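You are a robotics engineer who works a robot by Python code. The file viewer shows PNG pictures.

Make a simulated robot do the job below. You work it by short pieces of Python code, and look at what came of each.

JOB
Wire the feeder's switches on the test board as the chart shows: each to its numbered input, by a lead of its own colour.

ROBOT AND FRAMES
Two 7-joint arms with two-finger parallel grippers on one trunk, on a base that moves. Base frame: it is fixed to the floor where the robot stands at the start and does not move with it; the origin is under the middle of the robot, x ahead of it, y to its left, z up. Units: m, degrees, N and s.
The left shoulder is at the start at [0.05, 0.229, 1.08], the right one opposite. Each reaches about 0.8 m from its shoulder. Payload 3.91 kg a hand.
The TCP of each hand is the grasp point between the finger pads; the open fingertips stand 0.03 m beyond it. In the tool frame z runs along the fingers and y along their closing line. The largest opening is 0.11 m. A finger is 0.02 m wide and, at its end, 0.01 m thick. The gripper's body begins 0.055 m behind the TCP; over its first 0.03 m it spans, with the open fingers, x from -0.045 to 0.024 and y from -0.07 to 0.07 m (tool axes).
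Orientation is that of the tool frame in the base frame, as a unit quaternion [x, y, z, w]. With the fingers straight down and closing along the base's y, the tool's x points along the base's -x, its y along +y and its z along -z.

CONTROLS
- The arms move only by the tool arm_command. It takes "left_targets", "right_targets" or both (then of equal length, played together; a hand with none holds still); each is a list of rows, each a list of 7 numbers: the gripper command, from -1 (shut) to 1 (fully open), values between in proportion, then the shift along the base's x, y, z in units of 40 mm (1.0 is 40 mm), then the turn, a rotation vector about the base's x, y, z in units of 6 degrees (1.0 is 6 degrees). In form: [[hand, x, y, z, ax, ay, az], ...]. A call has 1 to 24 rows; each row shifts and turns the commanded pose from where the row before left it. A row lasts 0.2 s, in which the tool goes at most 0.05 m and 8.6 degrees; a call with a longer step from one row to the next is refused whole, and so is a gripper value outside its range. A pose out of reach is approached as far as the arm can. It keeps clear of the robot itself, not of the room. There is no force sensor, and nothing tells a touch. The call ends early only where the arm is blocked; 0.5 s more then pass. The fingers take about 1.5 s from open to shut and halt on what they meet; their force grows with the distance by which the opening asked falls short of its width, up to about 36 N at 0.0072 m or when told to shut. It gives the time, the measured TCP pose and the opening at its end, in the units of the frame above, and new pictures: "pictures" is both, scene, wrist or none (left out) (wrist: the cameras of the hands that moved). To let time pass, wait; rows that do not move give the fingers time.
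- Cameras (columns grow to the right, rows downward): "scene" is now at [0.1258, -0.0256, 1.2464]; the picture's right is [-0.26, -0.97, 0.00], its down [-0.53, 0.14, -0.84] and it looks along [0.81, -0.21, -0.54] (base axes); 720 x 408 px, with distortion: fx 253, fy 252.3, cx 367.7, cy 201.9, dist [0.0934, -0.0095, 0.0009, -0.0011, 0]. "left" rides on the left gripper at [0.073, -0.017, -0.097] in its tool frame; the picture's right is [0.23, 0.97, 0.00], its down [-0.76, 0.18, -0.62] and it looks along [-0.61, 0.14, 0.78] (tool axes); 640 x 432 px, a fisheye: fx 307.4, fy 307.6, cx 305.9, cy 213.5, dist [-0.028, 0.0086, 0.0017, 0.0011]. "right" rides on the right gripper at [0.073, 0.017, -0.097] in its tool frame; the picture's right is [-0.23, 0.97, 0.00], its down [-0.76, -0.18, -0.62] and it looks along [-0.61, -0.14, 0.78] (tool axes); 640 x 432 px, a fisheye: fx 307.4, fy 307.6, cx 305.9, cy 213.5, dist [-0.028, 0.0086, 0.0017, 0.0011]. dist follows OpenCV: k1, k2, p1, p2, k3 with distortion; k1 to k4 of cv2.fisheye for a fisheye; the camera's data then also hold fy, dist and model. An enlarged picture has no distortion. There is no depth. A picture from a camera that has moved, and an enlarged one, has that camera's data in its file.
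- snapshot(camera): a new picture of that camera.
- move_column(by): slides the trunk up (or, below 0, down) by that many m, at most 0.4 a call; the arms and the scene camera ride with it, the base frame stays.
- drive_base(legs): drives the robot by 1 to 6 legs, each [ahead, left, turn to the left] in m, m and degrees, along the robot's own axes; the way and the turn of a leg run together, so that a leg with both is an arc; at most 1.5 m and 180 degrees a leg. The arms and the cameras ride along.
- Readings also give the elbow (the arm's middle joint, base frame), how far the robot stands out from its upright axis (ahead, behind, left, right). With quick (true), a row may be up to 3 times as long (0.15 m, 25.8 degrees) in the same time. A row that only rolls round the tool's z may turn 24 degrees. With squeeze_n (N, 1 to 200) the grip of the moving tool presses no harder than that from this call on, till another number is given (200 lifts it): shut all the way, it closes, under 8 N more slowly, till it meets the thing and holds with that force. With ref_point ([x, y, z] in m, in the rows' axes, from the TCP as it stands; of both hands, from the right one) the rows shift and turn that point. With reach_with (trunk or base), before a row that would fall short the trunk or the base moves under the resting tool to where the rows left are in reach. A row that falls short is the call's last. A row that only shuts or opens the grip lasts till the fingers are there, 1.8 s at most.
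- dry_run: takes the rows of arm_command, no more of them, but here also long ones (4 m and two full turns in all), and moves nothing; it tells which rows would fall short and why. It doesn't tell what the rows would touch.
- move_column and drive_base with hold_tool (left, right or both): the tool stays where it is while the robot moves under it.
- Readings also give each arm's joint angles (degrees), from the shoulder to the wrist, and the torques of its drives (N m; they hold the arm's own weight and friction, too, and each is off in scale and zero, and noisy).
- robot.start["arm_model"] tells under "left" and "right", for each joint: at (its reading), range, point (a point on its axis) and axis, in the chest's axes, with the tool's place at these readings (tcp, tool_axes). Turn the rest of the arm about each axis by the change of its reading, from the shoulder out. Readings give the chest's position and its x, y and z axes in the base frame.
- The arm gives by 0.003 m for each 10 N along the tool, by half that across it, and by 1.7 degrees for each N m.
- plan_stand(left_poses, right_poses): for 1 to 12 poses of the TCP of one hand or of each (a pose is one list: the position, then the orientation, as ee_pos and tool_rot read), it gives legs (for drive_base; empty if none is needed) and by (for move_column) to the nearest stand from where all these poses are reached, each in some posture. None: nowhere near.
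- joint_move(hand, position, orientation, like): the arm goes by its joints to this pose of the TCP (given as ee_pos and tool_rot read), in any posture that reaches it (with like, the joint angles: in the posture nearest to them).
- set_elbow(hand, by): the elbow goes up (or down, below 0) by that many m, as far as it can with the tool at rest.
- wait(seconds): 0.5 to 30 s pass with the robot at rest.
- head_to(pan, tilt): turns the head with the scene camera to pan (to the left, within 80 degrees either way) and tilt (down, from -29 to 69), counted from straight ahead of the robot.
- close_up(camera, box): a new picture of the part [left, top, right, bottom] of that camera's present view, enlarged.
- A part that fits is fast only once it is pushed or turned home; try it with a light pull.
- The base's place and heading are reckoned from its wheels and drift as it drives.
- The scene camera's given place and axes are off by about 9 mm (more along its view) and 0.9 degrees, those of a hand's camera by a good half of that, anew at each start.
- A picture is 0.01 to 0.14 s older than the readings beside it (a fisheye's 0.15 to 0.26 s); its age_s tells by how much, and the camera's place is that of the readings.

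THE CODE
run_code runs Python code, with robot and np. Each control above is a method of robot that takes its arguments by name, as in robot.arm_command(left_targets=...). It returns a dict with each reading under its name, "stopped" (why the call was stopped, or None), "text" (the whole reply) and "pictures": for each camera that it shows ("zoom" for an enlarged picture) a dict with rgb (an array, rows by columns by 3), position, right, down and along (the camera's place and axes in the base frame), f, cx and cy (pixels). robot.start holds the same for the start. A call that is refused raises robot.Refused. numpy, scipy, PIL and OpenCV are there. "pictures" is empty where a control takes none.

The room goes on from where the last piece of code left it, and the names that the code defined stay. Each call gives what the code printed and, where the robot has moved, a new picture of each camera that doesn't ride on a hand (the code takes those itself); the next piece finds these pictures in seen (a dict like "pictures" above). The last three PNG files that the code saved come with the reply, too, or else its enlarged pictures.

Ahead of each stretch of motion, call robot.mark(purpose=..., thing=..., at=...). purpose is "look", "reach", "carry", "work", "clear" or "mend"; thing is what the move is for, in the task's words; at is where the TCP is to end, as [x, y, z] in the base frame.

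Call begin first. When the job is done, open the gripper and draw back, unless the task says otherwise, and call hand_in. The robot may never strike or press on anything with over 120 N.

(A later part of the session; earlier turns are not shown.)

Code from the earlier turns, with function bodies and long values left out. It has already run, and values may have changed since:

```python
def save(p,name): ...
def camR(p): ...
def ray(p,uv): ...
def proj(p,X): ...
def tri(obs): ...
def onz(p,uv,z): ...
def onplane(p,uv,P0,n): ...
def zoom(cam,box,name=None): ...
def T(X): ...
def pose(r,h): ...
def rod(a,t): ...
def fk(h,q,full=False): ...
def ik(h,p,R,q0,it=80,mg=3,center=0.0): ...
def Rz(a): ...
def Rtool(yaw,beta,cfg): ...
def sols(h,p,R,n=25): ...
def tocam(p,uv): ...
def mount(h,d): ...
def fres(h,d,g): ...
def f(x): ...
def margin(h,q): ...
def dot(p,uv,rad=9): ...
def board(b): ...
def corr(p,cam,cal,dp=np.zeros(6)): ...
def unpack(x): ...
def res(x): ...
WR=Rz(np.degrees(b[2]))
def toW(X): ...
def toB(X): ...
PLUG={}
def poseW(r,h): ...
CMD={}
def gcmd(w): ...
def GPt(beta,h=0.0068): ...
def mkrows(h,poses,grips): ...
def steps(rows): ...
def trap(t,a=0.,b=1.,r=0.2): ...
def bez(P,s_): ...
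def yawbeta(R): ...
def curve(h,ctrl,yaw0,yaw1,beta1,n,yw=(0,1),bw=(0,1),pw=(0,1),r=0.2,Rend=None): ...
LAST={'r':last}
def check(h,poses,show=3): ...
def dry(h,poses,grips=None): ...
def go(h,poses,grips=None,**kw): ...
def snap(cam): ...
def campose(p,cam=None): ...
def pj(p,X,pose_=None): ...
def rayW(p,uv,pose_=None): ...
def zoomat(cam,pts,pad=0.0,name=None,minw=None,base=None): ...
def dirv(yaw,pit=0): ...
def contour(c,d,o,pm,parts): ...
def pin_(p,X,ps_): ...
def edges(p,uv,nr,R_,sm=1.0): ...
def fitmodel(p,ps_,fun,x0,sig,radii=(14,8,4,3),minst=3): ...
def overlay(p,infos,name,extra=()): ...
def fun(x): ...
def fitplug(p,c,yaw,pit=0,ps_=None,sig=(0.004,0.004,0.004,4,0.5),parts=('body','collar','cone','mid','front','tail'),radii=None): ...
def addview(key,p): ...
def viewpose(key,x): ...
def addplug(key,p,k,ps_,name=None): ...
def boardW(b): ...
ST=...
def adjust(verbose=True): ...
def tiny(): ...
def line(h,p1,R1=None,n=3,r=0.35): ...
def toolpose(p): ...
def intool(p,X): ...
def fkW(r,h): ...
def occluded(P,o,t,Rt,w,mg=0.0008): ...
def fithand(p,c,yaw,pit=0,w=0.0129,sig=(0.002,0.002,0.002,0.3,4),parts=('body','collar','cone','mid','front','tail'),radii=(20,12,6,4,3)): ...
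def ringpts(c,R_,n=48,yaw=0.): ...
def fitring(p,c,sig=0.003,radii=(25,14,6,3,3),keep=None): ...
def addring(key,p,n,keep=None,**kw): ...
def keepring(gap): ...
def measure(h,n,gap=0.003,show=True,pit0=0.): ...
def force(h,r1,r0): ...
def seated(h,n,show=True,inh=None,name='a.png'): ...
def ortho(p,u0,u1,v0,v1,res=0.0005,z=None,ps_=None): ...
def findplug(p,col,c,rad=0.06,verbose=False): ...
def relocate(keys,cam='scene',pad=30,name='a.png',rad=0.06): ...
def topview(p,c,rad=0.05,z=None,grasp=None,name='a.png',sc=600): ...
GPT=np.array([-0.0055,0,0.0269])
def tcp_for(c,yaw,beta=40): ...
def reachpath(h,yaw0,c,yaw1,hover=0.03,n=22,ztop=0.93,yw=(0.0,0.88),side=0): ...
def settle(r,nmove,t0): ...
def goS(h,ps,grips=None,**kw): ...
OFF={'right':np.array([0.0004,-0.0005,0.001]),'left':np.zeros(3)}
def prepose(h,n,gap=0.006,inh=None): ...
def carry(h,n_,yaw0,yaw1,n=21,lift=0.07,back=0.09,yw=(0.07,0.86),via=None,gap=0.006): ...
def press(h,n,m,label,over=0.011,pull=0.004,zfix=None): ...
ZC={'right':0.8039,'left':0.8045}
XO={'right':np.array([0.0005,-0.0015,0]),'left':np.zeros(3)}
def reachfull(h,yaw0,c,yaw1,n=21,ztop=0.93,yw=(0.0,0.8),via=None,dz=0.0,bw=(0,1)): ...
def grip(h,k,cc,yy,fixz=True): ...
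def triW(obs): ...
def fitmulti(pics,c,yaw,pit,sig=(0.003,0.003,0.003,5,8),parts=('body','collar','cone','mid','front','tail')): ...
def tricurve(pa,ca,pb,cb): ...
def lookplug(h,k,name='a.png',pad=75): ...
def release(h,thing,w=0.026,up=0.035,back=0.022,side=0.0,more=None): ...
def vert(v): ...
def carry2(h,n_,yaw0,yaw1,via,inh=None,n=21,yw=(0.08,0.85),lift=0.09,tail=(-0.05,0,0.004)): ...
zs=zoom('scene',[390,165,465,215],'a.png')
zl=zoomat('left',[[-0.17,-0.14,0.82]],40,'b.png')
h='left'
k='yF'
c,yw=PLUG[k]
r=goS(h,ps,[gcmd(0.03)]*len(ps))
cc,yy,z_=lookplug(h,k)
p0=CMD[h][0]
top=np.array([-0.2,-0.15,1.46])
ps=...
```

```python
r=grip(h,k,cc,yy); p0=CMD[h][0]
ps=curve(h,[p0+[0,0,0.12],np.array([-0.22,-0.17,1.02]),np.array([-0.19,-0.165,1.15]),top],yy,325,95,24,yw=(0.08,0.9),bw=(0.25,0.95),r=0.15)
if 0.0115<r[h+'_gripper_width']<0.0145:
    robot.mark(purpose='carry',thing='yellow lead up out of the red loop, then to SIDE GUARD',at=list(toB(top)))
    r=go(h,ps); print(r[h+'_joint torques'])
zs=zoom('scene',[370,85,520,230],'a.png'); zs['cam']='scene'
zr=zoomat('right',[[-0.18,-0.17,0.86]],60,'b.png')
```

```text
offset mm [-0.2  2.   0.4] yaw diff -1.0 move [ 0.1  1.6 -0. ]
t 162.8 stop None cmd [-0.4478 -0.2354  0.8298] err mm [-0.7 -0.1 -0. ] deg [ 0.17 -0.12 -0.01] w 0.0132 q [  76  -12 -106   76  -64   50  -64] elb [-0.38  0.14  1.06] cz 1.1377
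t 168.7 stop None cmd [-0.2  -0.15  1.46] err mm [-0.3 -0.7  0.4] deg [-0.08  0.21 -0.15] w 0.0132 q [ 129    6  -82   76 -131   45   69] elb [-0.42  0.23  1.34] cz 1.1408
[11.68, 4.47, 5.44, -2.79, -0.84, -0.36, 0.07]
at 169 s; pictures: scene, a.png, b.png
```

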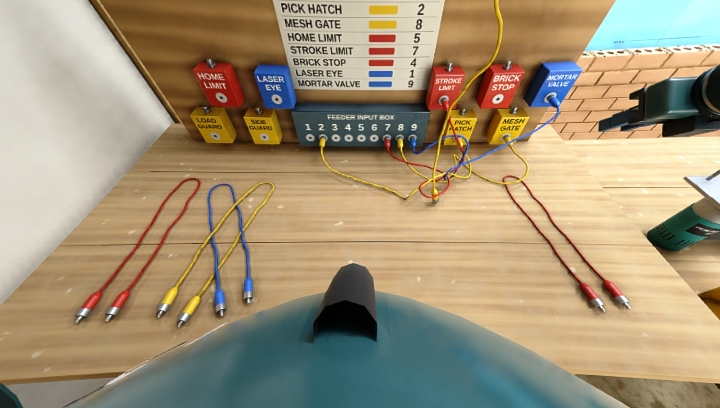

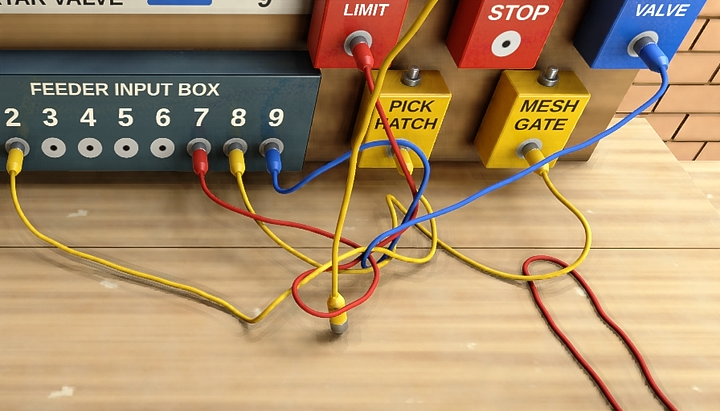

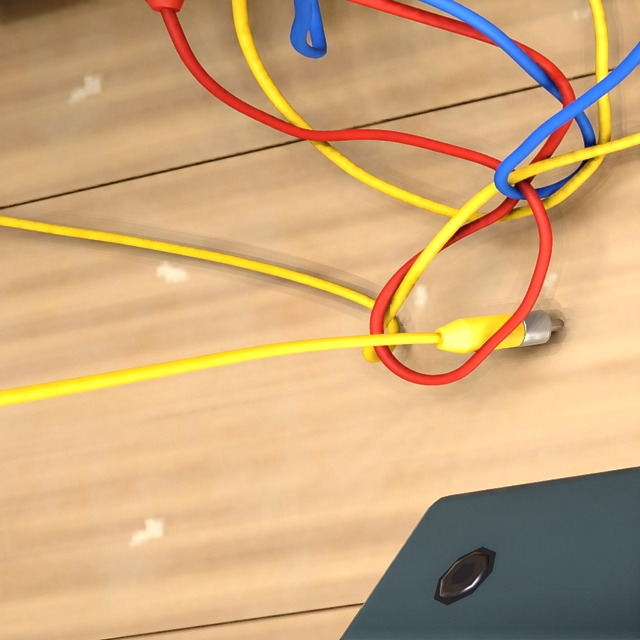

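```python
p0=CMD[h][0]
ps=curve(h,[p0+[0,0,0.05],p0+[-0.005,0,0.105]],325,315,100,6,r=0.3); check(h,ps,3)
r=go(h,ps); print(r[h+'_joint torques'])
zs=zoom('scene',[370,85,520,230],'a.png'); zs['cam']='scene'
zr=zoomat('right',[[-0.18,-0.17,0.89]],60,'b.png')
p0=CMD[h][0]; pe,Re=prepose(h,'side',0.006)
psA=curve(h,[p0+[-0.08,0.01,0.005],np.array([-0.35,-0.12,1.53])],315,290,95,9,r=0.35); check(h,psA,3); dry(h,psA)
```

```text
2 [-0.201 -0.15   1.513] [ 131.    4.  -80.   67. -121.   37.   57.] elb [-0.43  0.22  1.35] 
5 [-0.205 -0.15   1.565] [ 133.    1.  -76.   54. -106.   32.   39.] elb [-0.44  0.2   1.36] 
t 171.1 stop None cmd [-0.205 -0.15   1.565] err mm [-1.3 -0.9  0.4] deg [-0.03  0.1  -0.08] w 0.0132 q [ 133    0  -75   54 -106   33   39] elb [-0.44  0.2   1.36] cz 1.1403
[11.24, 4.61, 4.34, -2.76, -0.37, -0.83, -0.03]
2 [-0.242 -0.145  1.565] [132.   5. -70.  61. -98.  34.  32.] elb [-0.44  0.23  1.35] 
5 [-0.317 -0.129  1.547] [129.  14. -64.  78. -95.  37.  34.] elb [-0.43  0.27  1.34] 
8 [-0.35 -0.12  1.53] [125.  16. -59.  85. -88.  38.  29.] elb [-0.42  0.29  1.32] 
steps (np.float64(0.0264), np.float64(3.23)) 9
every row is in reach
at 173 s; pictures: scene, a.png, b.png
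```

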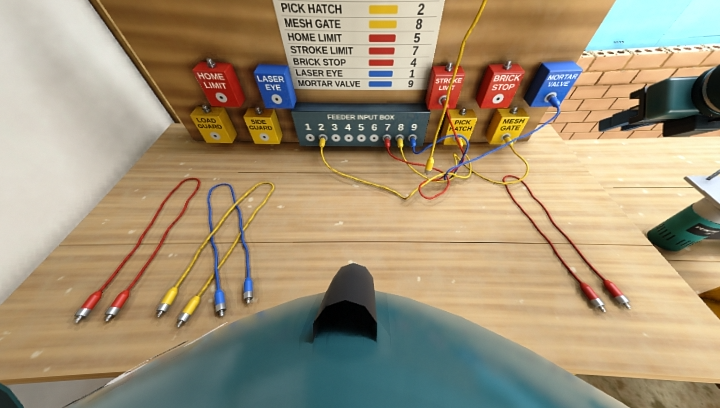

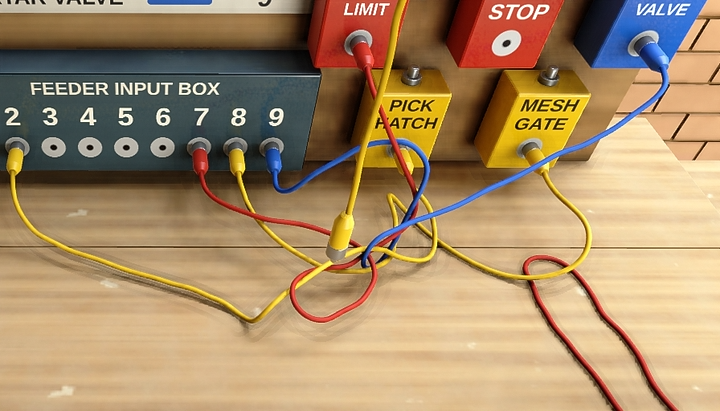

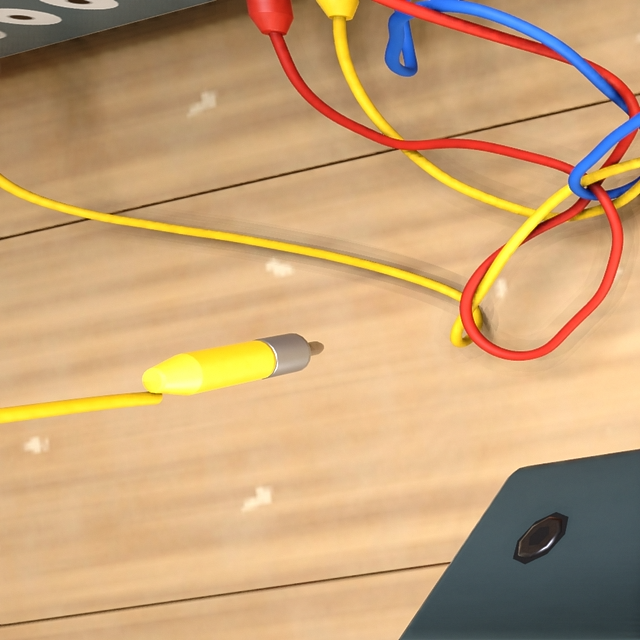

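```python
p0=CMD[h][0]; w1=np.array([-0.335,-0.105,1.41])
psA=curve(h,[p0+[-0.12,0.015,0.005],np.array([-0.37,-0.125,1.54]),np.array([-0.36,-0.13,1.47]),w1],315,295,85,15,r=0.3); check(h,psA,3)
robot.mark(purpose='carry',thing='yellow plug to SIDE GUARD, its other end laid on the open table',at=list(toB(pe+[0.016,0,0])))
r=go(h,psA)
zs=zoom('scene',[340,170,500,300],'a.png'); zs['cam']='scene'
p0=CMD[h][0]
psB=curve(h,[p0+[0.05,0.09,-0.15],np.array([-0.17,0.26,1.0]),pe+[-0.06,0,0.012],pe],295,360+np.degrees(ST['b'][2]),40,21,yw=(0.1,0.85),bw=(0,0.75),r=0.2); check(h,psB,3); dry(h,psB)
```

```text
2 [-0.231 -0.147  1.565] [ 133.    3.  -73.   59. -102.   35.   37.] elb [-0.44  0.22  1.36] 
5 [-0.301 -0.137  1.556] [ 135.   10.  -68.   73. -101.   42.   41.] elb [-0.45  0.25  1.36] 
8 [-0.351 -0.126  1.502] [ 131.   17.  -65.   91. -104.   46.   49.] elb [-0.44  0.29  1.34] 
11 [-0.344 -0.113  1.433] [ 122.   22.  -64.  102. -104.   44.   47.] elb [-0.42  0.32  1.3 ] 
14 [-0.335 -0.105  1.41 ] [117.  24. -64. 104. -99.  42.  40.] elb [-0.41  0.33  1.28] 
t 177.0 stop None cmd [-0.335 -0.105  1.41 ] err mm [-0.8 -1.4  0.6] deg [-0.26 -0.14  0.09] w 0.0132 q [124  27 -72 104 -96  36  42] elb [-0.43  0.34  1.31] cz 1.1392
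2 [-0.322 -0.08   1.373] [119.  30. -70. 107. -92.  41.  37.] elb [-0.42  0.36  1.28] 
5 [-0.286 -0.009  1.28 ] [114.  41. -74. 118. -99.  51.  43.] elb [-0.44  0.41  1.25] 
8 [-0.246  0.07   1.184] [ 107.   50.  -80.  123. -106.   59.   46.] elb [-0.46  0.45  1.21] 
11 [-0.203  0.147  1.088] [  99.   55.  -85.  120. -113.   63.   48.] elb [-0.47  0.46  1.17] 
14 [-0.154  0.217  0.99 ] [  89.   55.  -89.  109. -121.   62.   52.] elb [-0.47  0.46  1.13] 
17 [-0.091  0.266  0.898] [  78.   49.  -91.   89. -129.   52.   53.] elb [-0.45  0.44  1.1 ] 
20 [-0.052  0.271  0.874] [  77.   43.  -91.   76. -126.   47.   47.] elb [-0.43  0.42  1.08] 
steps (np.float64(0.0434), np.float64(5.89)) 21
every row is in reach
at 177 s; pictures: scene, a.png
```

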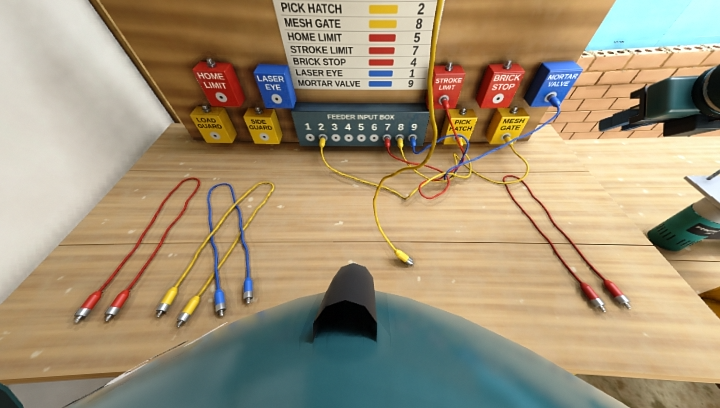

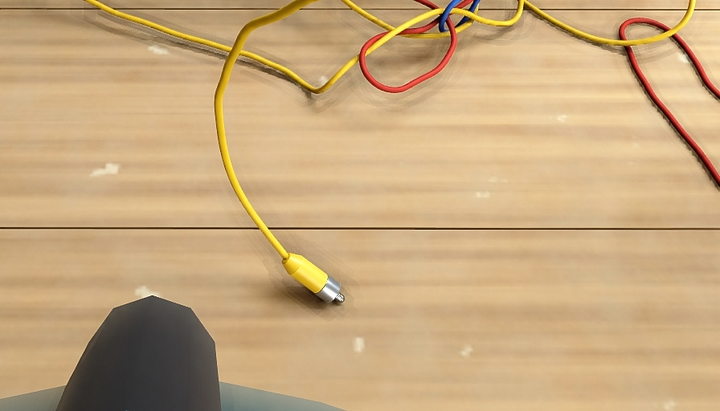

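```python
r=goS(h,psB); m=measure(h,'side',0.006); print('vert',vert(m['inh']))
```

```text
t 181.8 stop None cmd [-0.0519  0.271   0.8739] err mm [-0.9 -0.5 -0.2] deg [-0.04  0.12 -0.21] w 0.0132 q [  86   42 -108   75 -121   40   53] elb [-0.42  0.41  1.12] cz 1.1417
plug in tool [-6.   0.3 27.4] yaw,pit [-0.8  0.5] inl 0.92 | ring [-0.0027  0.2706  0.8489] 1.0 0.09 in tool [22.05 -0.2  50.84] | hole-tip mm [ 5.52  0.75 -0.17]
vert 0.024868266450428035
at 182 s; pictures: scene, a.png, b.png
```

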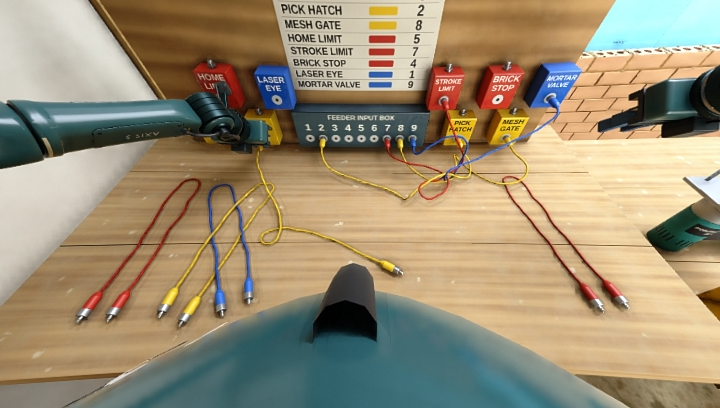

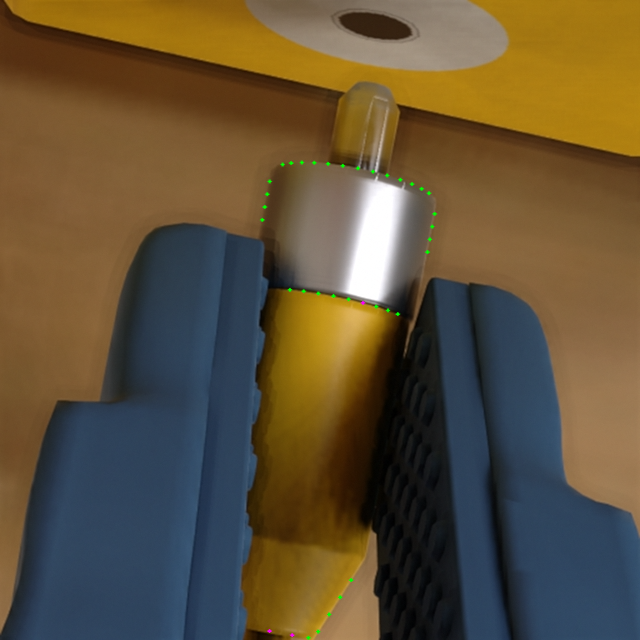

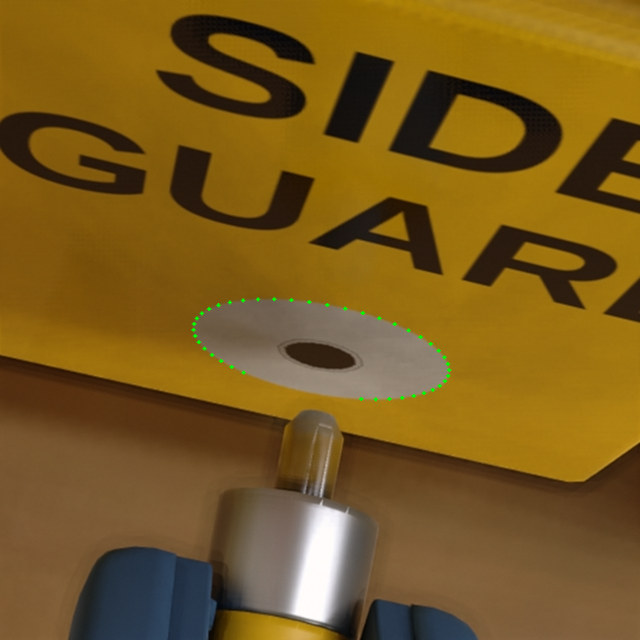

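```python
a,b_,pn_=press(h,'side',m,'yellow plug in SIDE GUARD',over=0.011,pull=0.002,zfix=m['d'][2]-0.0006)
PLUG['yE']=(np.array([-0.375,-0.065,0.805]),240.)
z_=relocate(['yE'],pad=25,name='a.png',rad=0.05)
zs=zoom('scene',[190,140,420,300],'c.png'); zs['cam']='scene'
```

```text
correction mm [ 5.52  0.75 -0.77]
t 183.5 stop None cmd [-0.0257  0.2718  0.8744] err mm [-12.5  -1.3  -1.3] deg [0.01 1.24 0.  ] w 0.0132 q [  86   38 -107   68 -115   40   47] elb [-0.41  0.4   1.12] cz 1.1415
force [25.8  0.5 -0.8]
plug in tool [-5.9  0.3 27.5] yaw,pit [-0.1 -0.7] inl 0.83 | ring [-0.0017  0.2709  0.8491] 1.0 0.06 in tool [10.93  0.38 40.25] | ring-face mm [-0.19 -0.04  0.83]
t 184.8 stop None cmd [-0.0392  0.2718  0.8731] err mm [ 1.5 -1.  -1.2] deg [ 0.02 -0.5  -0.01] w 0.0132 q [  86   39 -107   71 -119   39   50] elb [-0.42  0.4   1.11] cz 1.1424
force [-2.4  0.6 -0.5]
plug in tool [-6.1  0.3 27.7] yaw,pit [-0.5 -0.1] inl 0.88 | ring [-0.002   0.2709  0.8483] 1.0 0.06 in tool [11.1   0.34 40.31] | ring-face mm [-0.04  0.06  1.58]
HOLDS
yE [-0.372  -0.057   0.8049] [240.4   0.6] inl 0.96 moved mm [3. 8.]
at 185 s; pictures: scene, b.png, a.png, c.png
```

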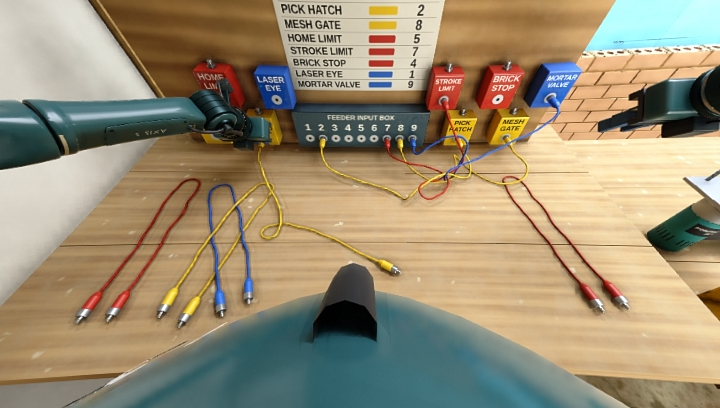

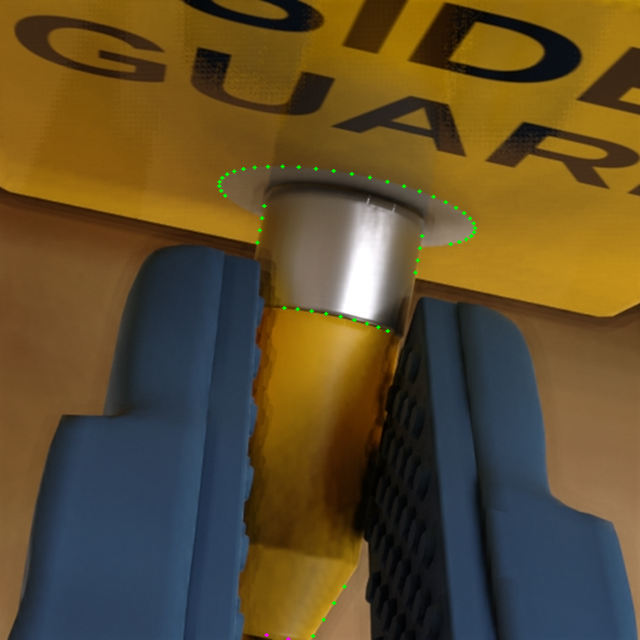

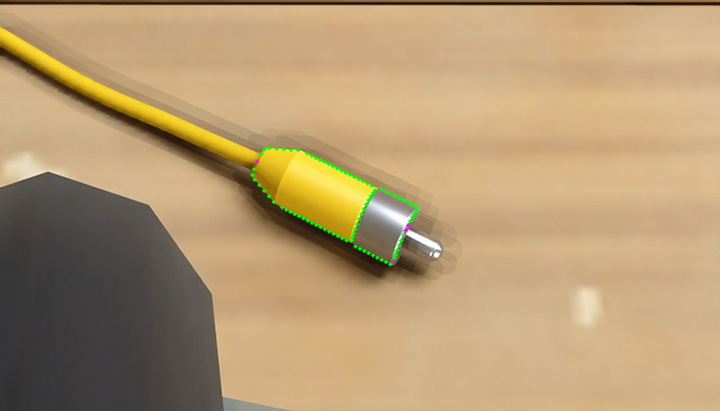

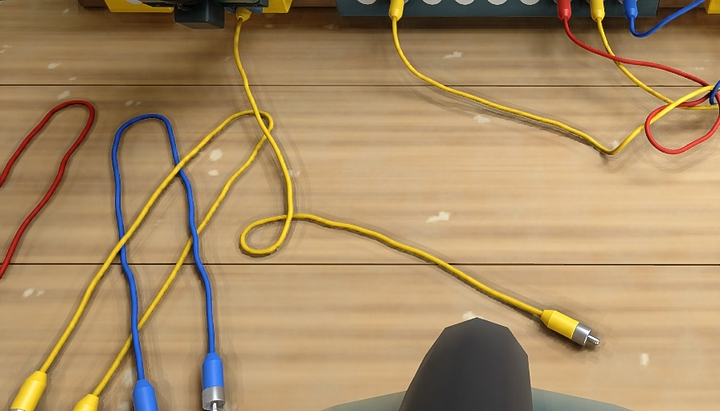

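```python
def take(h,k,thing,yaw0,n=17,via=None,w=0.03,ztop=0.93,dry_=True):
    c,yw=PLUG[k]; ps=reachfull(h,yaw0,c,yw,n=n,via=via,ztop=ztop)
    rows=mkrows(h,ps,[gcmd(w)]*len(ps)); txt=robot.dry_run(**{h+'_targets':rows})['text']
    if 'every row' not in txt: print(txt); check(h,ps,2); return None
    robot.mark(purpose='reach',thing=thing,at=list(toB(ps[-1][0])))
    r=goS(h,ps,[gcmd(w)]*len(ps)); cc,yy,z_=lookplug(h,k,name='c.png'); x,I,rel=LAST['fit']; print('vert',round(vert(rel)*1000,1))
    if r['stopped'] or I['inl']<0.75 or np.abs(rel-GPT).max()>0.0065 or abs((yy-yw+180)%360-180)>10: print('LOOK FIRST'); return None
    r=grip(h,k,cc,yy)
    return yawbeta(CMD[h][1])[0]%360 if 0.0115<r[h+'_gripper_width']<0.0145 else None
def bring(h,n_,thing,yaw0,yaw1,via,n=21,**kw):
    ps=carry2(h,n_,yaw0,yaw1,via,None,n=n,**kw); rows=mkrows(h,ps,[-1]*len(ps)); txt=robot.dry_run(**{h+'_targets':rows})['text']; print(steps(rows))
    if 'every row' not in txt: print(txt); check(h,ps,2); return None
    robot.mark(purpose='carry',thing=thing,at=list(toB(ps[-1][0]+[0.016,0,0])))
    r=goS(h,ps); m=measure(h,n_,0.006); print('vert',round(vert(m['inh'])*1000,1)); return m
OFF['left']=np.array([0.0002,0.0008,0.0012]); OFF['right']=np.array([0.0005,0.0003,0.0003])
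r=release(h,'yellow plug seated in SIDE GUARD')
y_=take(h,'yE','other plug of the SIDE GUARD lead',360,n=17,via=[np.array([-0.22,0.2,0.96])])
if y_ is not None: m=bring(h,'6','yellow plug to input 6',y_,360,[[-0.3,-0.03,0.93],[-0.16,-0.025,0.92]],n=16)
```

```text
t 186.6 stop None cmd [-0.0582  0.2718  0.9081] err mm [-0.4 -1.  -0.6] deg [-0.06  0.22 -0.22] w 0.0261 q [  90   44 -106   80 -119   44   52] elb [-0.43  0.42  1.13] cz 1.1417
t 190.6 stop None cmd [-0.3659 -0.0457  0.8298] err mm [ 0.2 -0.3 -0.3] deg [ 0.07 -0.14  0.2 ] w 0.03 q [  76   26 -103  100  -71   48  -60] elb [-0.39  0.33  1.07] cz 1.1394
yE [-0.3731 -0.0555  0.8071] [240.3  -0.1] inl 0.97 0.11 in cmd frame [-0.3726 -0.0555  0.8063] in tool [-6.   1.1 25.7]
vert 23.5
offset mm [-0.3  1.6  0.6] yaw diff -0.1 move [-0.   1.4 -0. ]
t 191.3 stop None cmd [-0.3659 -0.0442  0.8298] err mm [-0.4 -1.7 -0.9] deg [-0.01 -0.06  0.19] w 0.0129 q [  76   26 -103  100  -71   48  -60] elb [-0.39  0.34  1.07] cz 1.1394
(np.float64(0.028), np.float64(11.02))
t 195.2 stop None cmd [-0.0523 -0.0349  0.8731] err mm [-1.  -1.1 -0.5] deg [-0.11  0.1  -0.  ] w 0.0126 q [  81   -1  -99   53 -130   58   70] elb [-0.36  0.19  1.09] cz 1.1386
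plug in tool [-6.1  0.4 27.4] yaw,pit [-0.5  0.4] inl 0.89 | ring [-0.002  -0.0357  0.8481] 0.98 0.16 in tool [22.43 -0.49 51.36] | hole-tip mm [ 6.27  1.17 -0.27]
vert 24.9
at 195 s; pictures: scene, c.png, a.png, b.png
```

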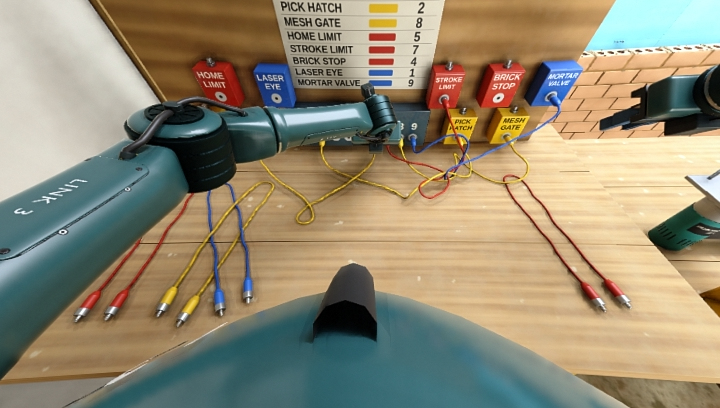

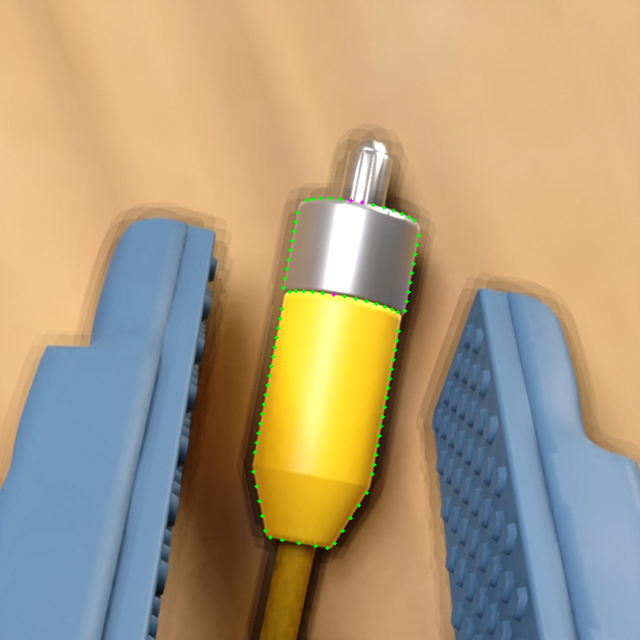

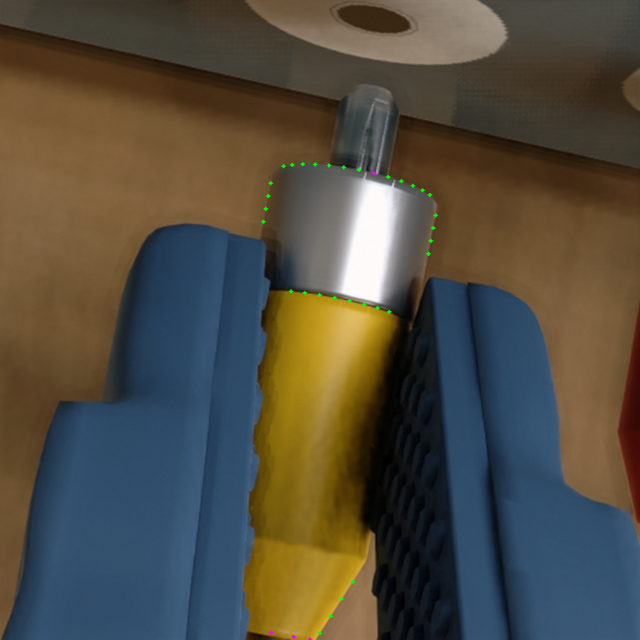

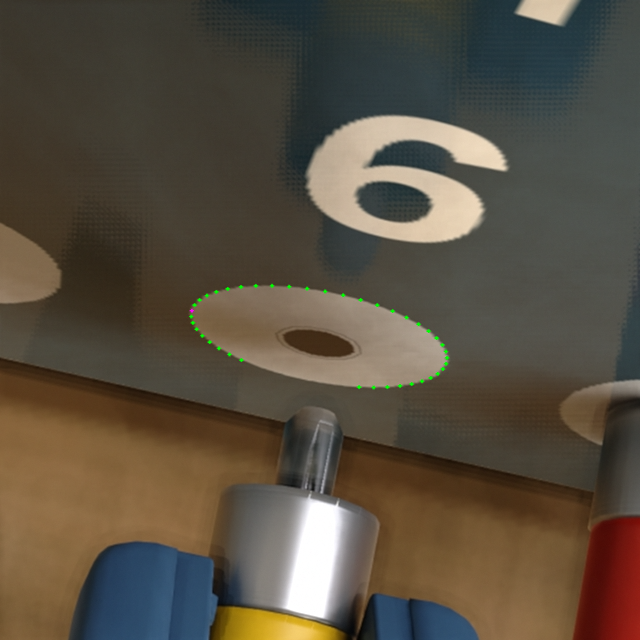

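```python
a,b_,pn_=press(h,'6',m,'yellow plug in input 6',over=0.0105,pull=0.002,zfix=m['d'][2]-0.0007)
z_=relocate(['yA','yB','bA','bB'],pad=25,name='a.png',rad=0.03)
```

```text
correction mm [ 6.27  1.17 -0.97]
t 196.9 stop None cmd [-0.0259 -0.0337  0.8734] err mm [-9.6 -2.3 -0.1] deg [0.16 1.2  0.32] w 0.0126 q [  80   -5  -98   43 -127   56   63] elb [-0.37  0.17  1.08] cz 1.1377
force [26.4 -6.6 -3.6]
plug in tool [-6.1  0.4 27.5] yaw,pit [ 0.3 -0.6] inl 0.83 | ring [-0.0017 -0.0359  0.8493] 1.0 0.11 in tool [10.67  0.27 40.29] | ring-face mm [-0.22  0.16  0.8 ]
t 198.2 stop None cmd [-0.0389 -0.0337  0.8721] err mm [ 2.5 -1.2  0.5] deg [-0.17 -0.28 -0.29] w 0.0126 q [  80   -3  -98   47 -129   56   66] elb [-0.36  0.18  1.08] cz 1.139
force [-3.6  1.5 -2.3]
plug in tool [-6.2  0.4 27.4] yaw,pit [-0.3  0. ] inl 0.83 | ring [-0.0029 -0.0346  0.8484] 0.97 0.09 in tool [10.79  0.31 40.24] | ring-face mm [-0.1   0.14  1.16]
HOLDS
yA not found [(array([ -0.4167,   0.3353,   0.805 , 279.1825,   0.0993]), 0.24175824175824176)]
yB not found []
bA [-0.4347  0.249   0.8049] [207.2  -2.4] inl 0.99 moved mm [0.8 0.4]
bB [-0.4144  0.2063  0.8049] [198.8   0.5] inl 1.0 moved mm [ 0.3 -0. ]
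at 198 s; pictures: scene, b.png, a.png
```

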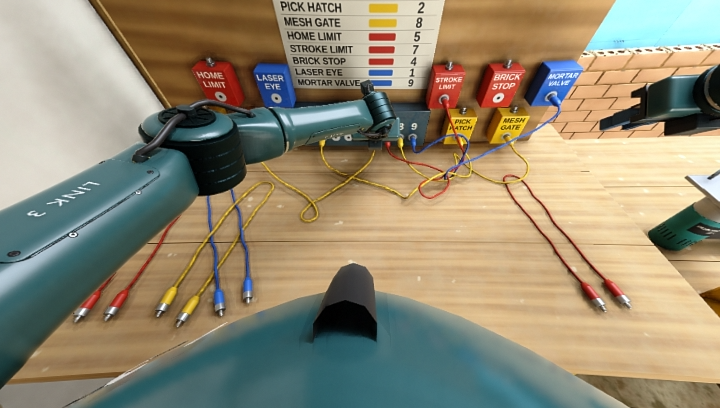

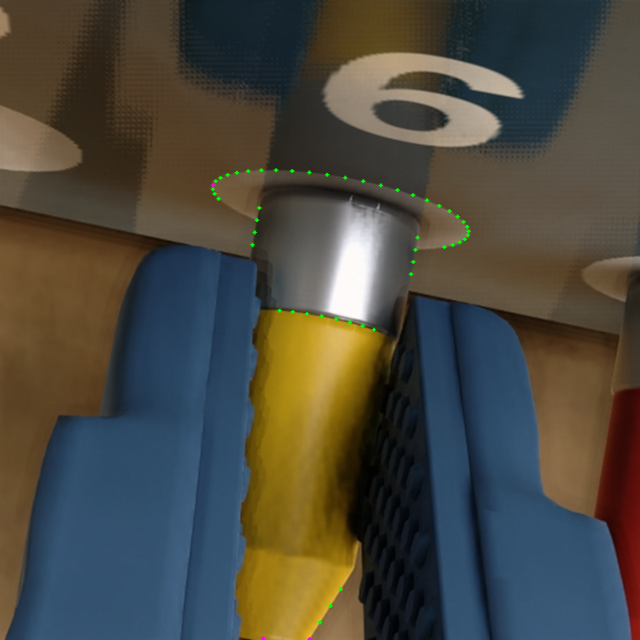

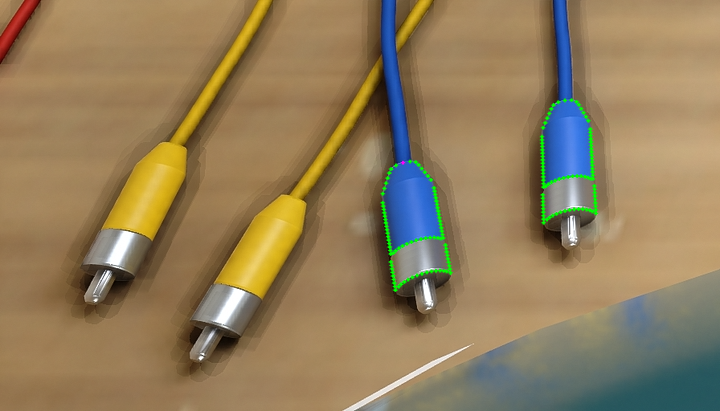

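```python
def refit(keys,cam='scene',pad=25,name='a.png'):
    z_=zoomat(cam,[PLUG[k][0] for k in keys],pad); infos=[]
    for k in keys:
        c,yw=PLUG[k]; best=None; cands=[(c,yw)]
        for R_ in(0.004,0.009,0.015,0.022,0.03): cands+=[(c+dirv(yw+90)*R_*s_,yw) for s_ in(1,-1)]+([(c+dirv(yw)*R_*s_,yw) for s_ in(1,-1)] if R_<0.01 else [])
        for c_,y_ in cands:
            x,I=fitplug(z_,np.r_[c_[:2],ST['zp']],y_,sig=(0.003,0.003,0.0003,6,1)); uv=pin_(z_,x[:3],campose(z_)).astype(int)
            if not(0<=uv[0]<z_['rgb'].shape[1] and 0<=uv[1]<z_['rgb'].shape[0]): continue
            px=z_['rgb'][uv[1],uv[0]].astype(float); col='b' if px[2]>px[0] else 'r' if px[1]<0.55*px[0] else 'y'
            if col==k[0] and(best is None or I['inl']>best[1]['inl']): best=(x,I)
            if best and best[1]['inl']>0.8: break
        if best and best[1]['inl']>0.65:
            x,I=best; print(k,x[:3],x[3:].round(1),'inl',round(I['inl'],2),'moved mm',((x[:2]-c[:2])*1000).round(1)); PLUG[k]=(x[:3].copy(),x[3]%360); infos.append(I)
        else: print(k,'NOT FOUND',best and best[1]['inl'])
    overlay(z_,infos,name); return z_
z_=refit(['yA','yB'])
r=release(h,'yellow plug seated in input 6')
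y_=take(h,'yA','first plug of the yellow lead for LOAD GUARD',360,n=21,via=[np.array([-0.2,0.08,0.97])])
if y_ is not None: m=bring(h,'3','yellow plug to input 3',y_,360,[[-0.33,0.26,0.94],[-0.17,0.09,0.93]],n=21)
```

```text
yA [-0.4294  0.3367  0.8048] [178.1   0.9] inl 0.81 moved mm [ 0.2 -0.2]
yB [-0.4464  0.293   0.8048] [169.9   1.1] inl 0.84 moved mm [ 0.2 -0.2]
t 200.0 stop None cmd [-0.0579 -0.0337  0.9071] err mm [-1.6 -0.1 -1. ] deg [-0.17 -0.28 -0.29] w 0.0257 q [  84    1  -99   58 -129   61   71] elb [-0.36  0.21  1.11] cz 1.1425
t 204.9 stop None cmd [-0.4166  0.3363  0.8298] err mm [-2.  -0.9 -1.4] deg [-0.11  0.23  0.  ] w 0.0299 q [  72   65  -98  101  -80  101 -145] elb [-0.52  0.49  1.09] cz 1.1393
yA [-0.43    0.3358  0.8052] [177.8  -0.3] inl 0.95 0.24 in cmd frame [-0.4292  0.3369  0.8062] in tool [-5.6  0.4 26.2]
vert 23.7
offset mm [0.4 0.3 0.5] yaw diff -0.3 move [ 0.   0.2 -0. ]
t 205.9 stop None cmd [-0.4166  0.3364  0.8298] err mm [-1.9 -1.  -1.3] deg [-0.11  0.23  0.  ] w 0.0129 q [  72   65  -98  101  -80  101 -145] elb [-0.52  0.49  1.09] cz 1.1393
(np.float64(0.0293), np.float64(12.78))
t 211.1 stop None cmd [-0.0521  0.0733  0.8731] err mm [-1.  -1.2 -1. ] deg [-0.09 -0.01  0.01] w 0.013 q [  77   18  -92   69 -136   58   66] elb [-0.37  0.29  1.07] cz 1.1392
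plug in tool [-6.8  0.4 27.8] yaw,pit [-0.8  0.5] inl 0.86 | ring [-0.0017  0.0728  0.8478] 1.0 0.12 in tool [22.63 -0.3  50.68] | hole-tip mm [6.31 1.18 1.05]
vert 25.7
at 211 s; pictures: scene, c.png, a.png, b.png
```

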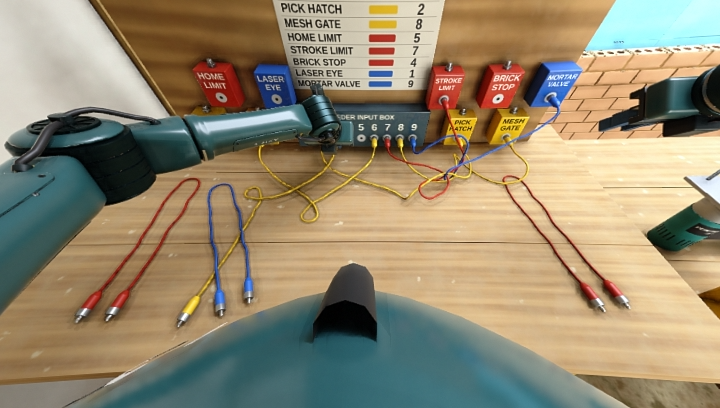

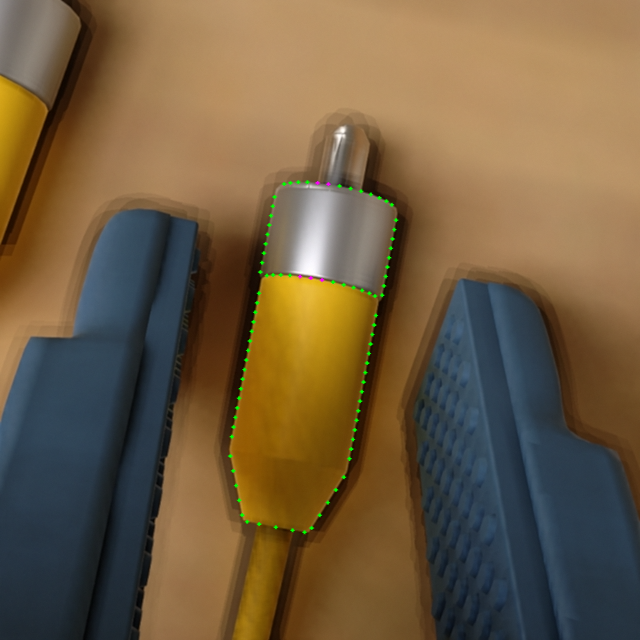

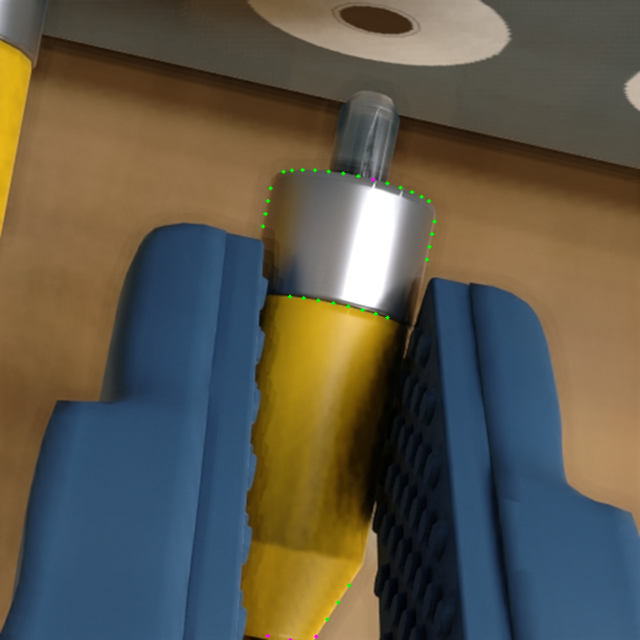

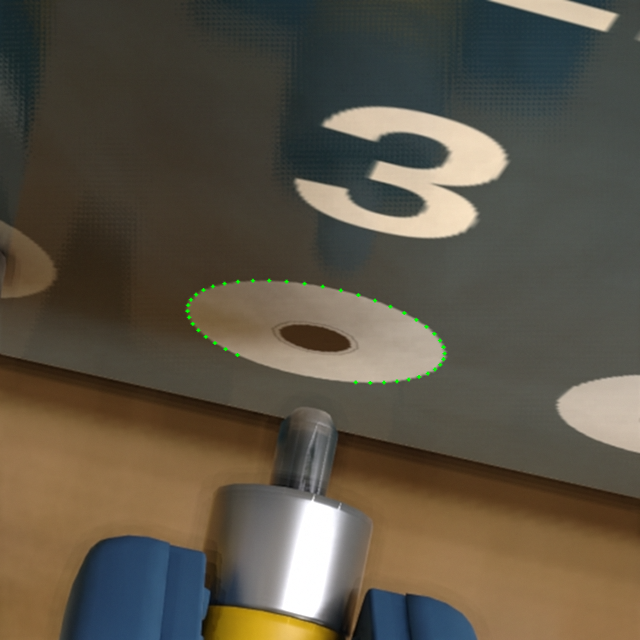

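```python
def zf(m,base=0.0239): 
    pv=0.6*base+0.4*(vert(m['inh'])-0.0009); return pv-vert(m['rt'])
print(zf(m))
a,b_,pn_=press(h,'3',m,'yellow plug in input 3',over=0.0105,pull=0.002,zfix=zf(m)); print(vert(a['rt']))
z_=refit(['yB','bA','bB'])
```

```text
-3.2671249444875955e-05
correction mm [ 6.31  1.18 -0.03]
t 212.8 stop None cmd [-0.0257  0.0745  0.8743] err mm [-12.   -0.3  -1.2] deg [-0.04  1.27  0.13] w 0.0129 q [  78   14  -92   62 -132   57   61] elb [-0.37  0.28  1.08] cz 1.1402
force [24.5 -3.3 -1.5]
plug in tool [-7.1  0.4 28.1] yaw,pit [ 0.2 -0.8] inl 0.87 | ring [-0.0023  0.0739  0.8497] 1.0 0.13 in tool [ 9.86  0.33 40.68] | ring-face mm [-0.24  0.09  1.17]
t 214.2 stop None cmd [-0.0387  0.0745  0.8731] err mm [ 2.1 -0.6 -0.3] deg [-0.21 -0.29 -0.18] w 0.0129 q [  77   16  -92   64 -135   56   63] elb [-0.37  0.28  1.07] cz 1.1394
force [-5.5  0.7  0.1]
plug in tool [-7.2  0.4 28.1] yaw,pit [-0.4 -0.1] inl 0.87 | ring [-0.0026  0.0733  0.8479] 1.0 0.21 in tool [ 9.99  0.33 40.61] | ring-face mm [-0.15  0.12  1.66]
HOLDS
0.024827827520811033
yB [-0.4463  0.2933  0.8048] [169.8   1.1] inl 0.85 moved mm [0.1 0.3]
bA [-0.4351  0.2488  0.8048] [206.7  -0.4] inl 0.99 moved mm [-0.4 -0.2]
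bB [-0.4142  0.2059  0.8049] [199.8   0.6] inl 1.0 moved mm [ 0.2 -0.4]
at 214 s; pictures: scene, b.png, a.png
```

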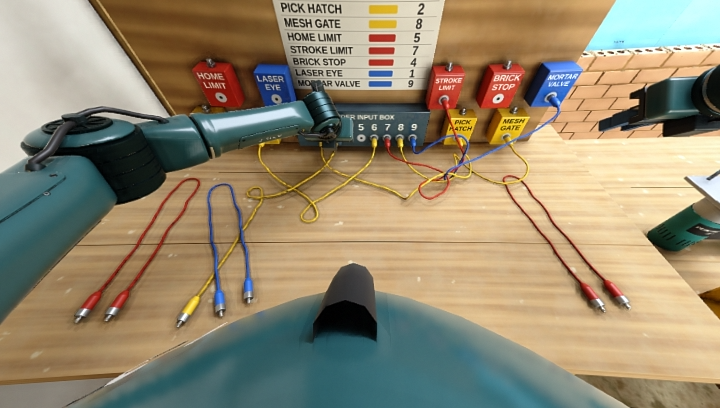

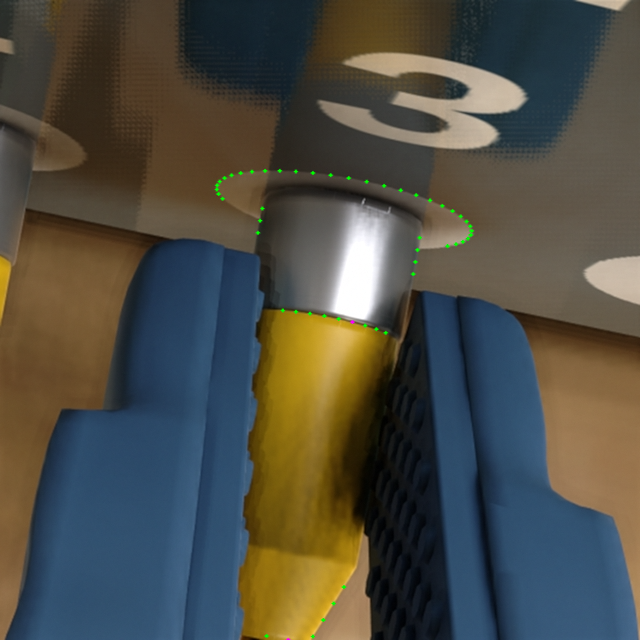

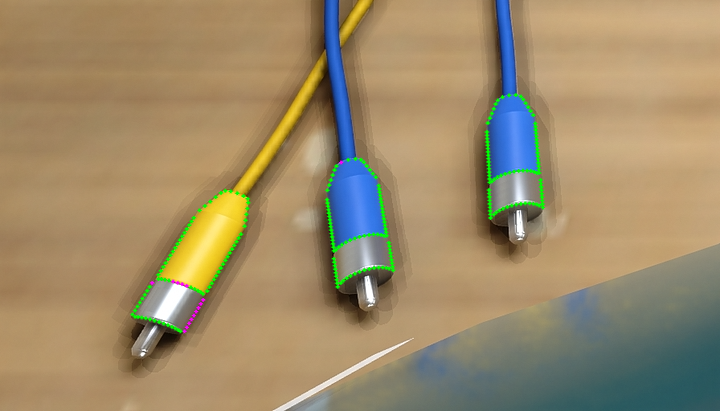

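```python
def zf(m,base=0.0241): 
    pv=0.25*base+0.75*(vert(m['inh'])-0.0009); return pv-vert(m['rt'])
OFF['left']=np.array([0.0004,0.0016,0.001])
r=release(h,'yellow plug seated in input 3')
y_=take(h,'bA','first plug of the blue lead for LASER EYE',360,n=19,via=[np.array([-0.2,0.13,0.97])])
if y_ is not None: m=bring(h,'1','blue plug to input 1',y_,360,[[-0.33,0.22,0.94],[-0.17,0.155,0.94]],n=19,tail=(-0.05,0,0.012))
```

```text
t 216.7 stop None cmd [-0.0577  0.0745  0.9081] err mm [-2.1 -2.7 -0.6] deg [-0.21 -0.29 -0.18] w 0.0261 q [  81   20  -92   74 -133   62   66] elb [-0.37  0.3   1.1 ] cz 1.1392
t 221.2 stop None cmd [-0.4237  0.2547  0.8298] err mm [-1.4 -3.  -0.1] deg [-0.03 -0.15  0.03] w 0.0299 q [  64   65  -89  107  -70   87 -116] elb [-0.53  0.49  1.07] cz 1.1393
bA [-0.4352  0.2492  0.8073] [206.6  -1.5] inl 0.96 0.24 in cmd frame [-0.4348  0.2506  0.807 ] in tool [-5.7  1.4 25.1]
vert 22.9
offset mm [0.6 1.8 1.3] yaw diff -0.1 move [ 0.8  1.4 -0. ]
t 221.9 stop None cmd [-0.423   0.2561  0.8298] err mm [-1.  -1.4  1.3] deg [-0.03 -0.15  0.03] w 0.0127 q [  64   65  -89  107  -70   88 -116] elb [-0.53  0.49  1.08] cz 1.1393
(np.float64(0.0284), np.float64(11.9))
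t 226.4 stop None cmd [-0.0518  0.1463  0.8729] err mm [ 0.2 -2.   0.1] deg [ 0.16  0.05 -0.02] w 0.0127 q [  74   28  -86   74 -136   58   59] elb [-0.39  0.35  1.06] cz 1.1389
plug in tool [-5.   0.2 26.9] yaw,pit [-0.5 -1.8] inl 0.84 | ring [-0.0027  0.1449  0.8472] 1.0 0.12 in tool [21.54 -0.64 50.46] | hole-tip mm [ 4.53  1.12 -0.1 ]
vert 23.8
at 226 s; pictures: scene, c.png, a.png, b.png
```

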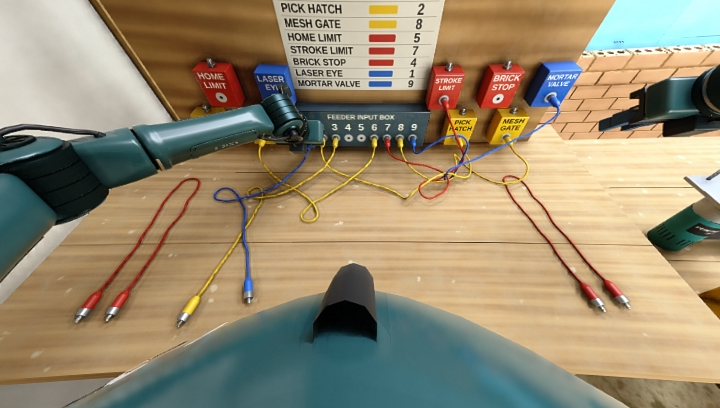

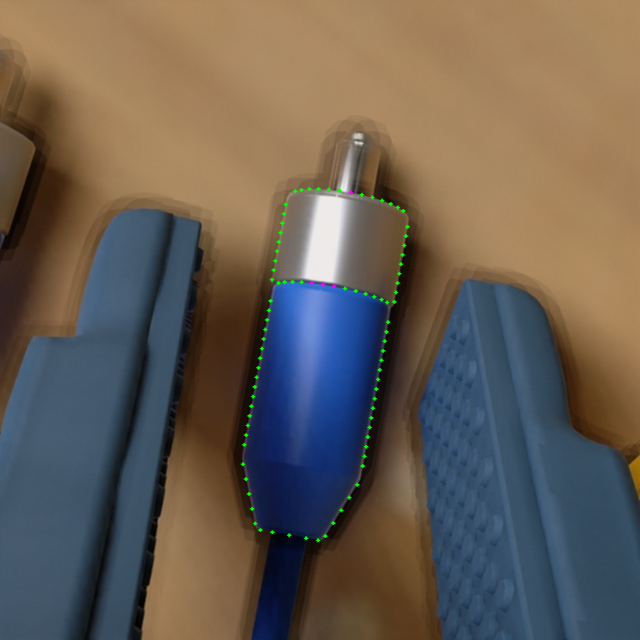

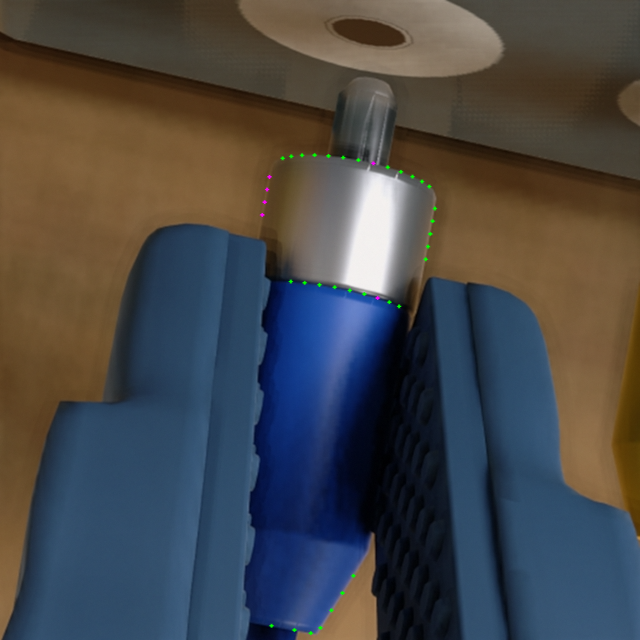

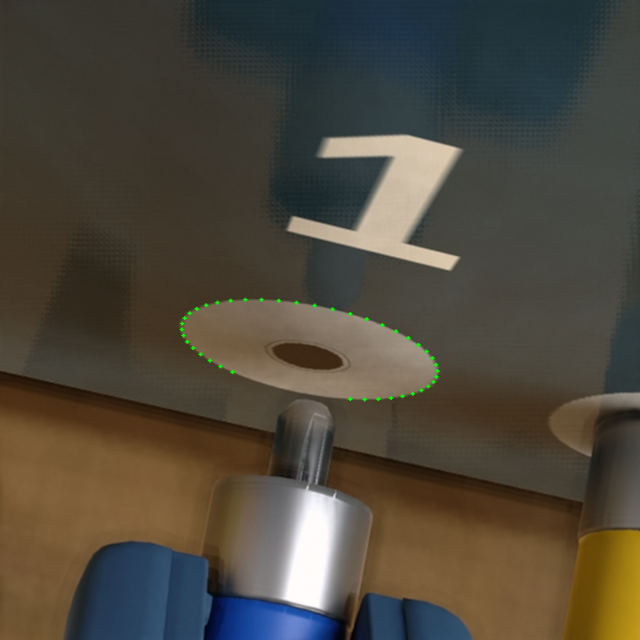

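```python
a,b_,pn_=press(h,'1',m,'blue plug in input 1',over=0.0105,pull=0.002,zfix=m['d'][2]-0.0008); print(vert(a['rt']))
z_=refit(['yB','bB'])
zs=zoom('scene',[170,135,340,260],'c.png'); zs['cam']='scene'
```

```text
correction mm [ 4.53  1.12 -0.9 ]
t 228.1 stop None cmd [-0.0271  0.1474  0.8732] err mm [-10.4  -3.2   0.3] deg [0.33 1.46 0.03] w 0.0128 q [  74   25  -86   68 -133   56   54] elb [-0.38  0.33  1.06] cz 1.1413
force [22.5 -1.5 -3.3]
plug in tool [-5.1  0.2 27.2] yaw,pit [-0.3 -0.8] inl 0.92 | ring [-0.0017  0.1446  0.8492] 1.0 0.09 in tool [11.47  0.33 40.81] | ring-face mm [ 0.09 -0.06  0.06]
t 229.4 stop None cmd [-0.0401  0.1474  0.872 ] err mm [ 2.1 -2.6 -0.7] deg [ 0.02 -0.35 -0.1 ] w 0.0128 q [  74   26  -86   70 -136   56   57] elb [-0.39  0.33  1.06] cz 1.1398
force [-5.3 -0.1 -2.6]
plug in tool [-5.3  0.3 27.7] yaw,pit [-0.2 -0.3] inl 0.85 | ring [-0.0031  0.1435  0.8481] 1.0 0.11 in tool [11.28  0.31 41.22] | ring-face mm [0.06 0.   0.57]
HOLDS
0.02388727819390358
numpy/_core/fromnumeric.py:3860: RuntimeWarning: Mean of empty slice.
  return _methods._mean(a, axis=axis, dtype=dtype,
numpy/_core/_methods.py:144: RuntimeWarning: invalid value encountered in scalar divide
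  ret = ret.dtype.type(ret / rcount)
yB [-0.4461  0.2933  0.8048] [169.8   1.1] inl 0.78 moved mm [ 0.2 -0. ]
bB [-0.4142  0.2062  0.8049] [199.9   0.6] inl 1.0 moved mm [-0.1  0.3]
at 229 s; pictures: scene, b.png, a.png, c.png
```

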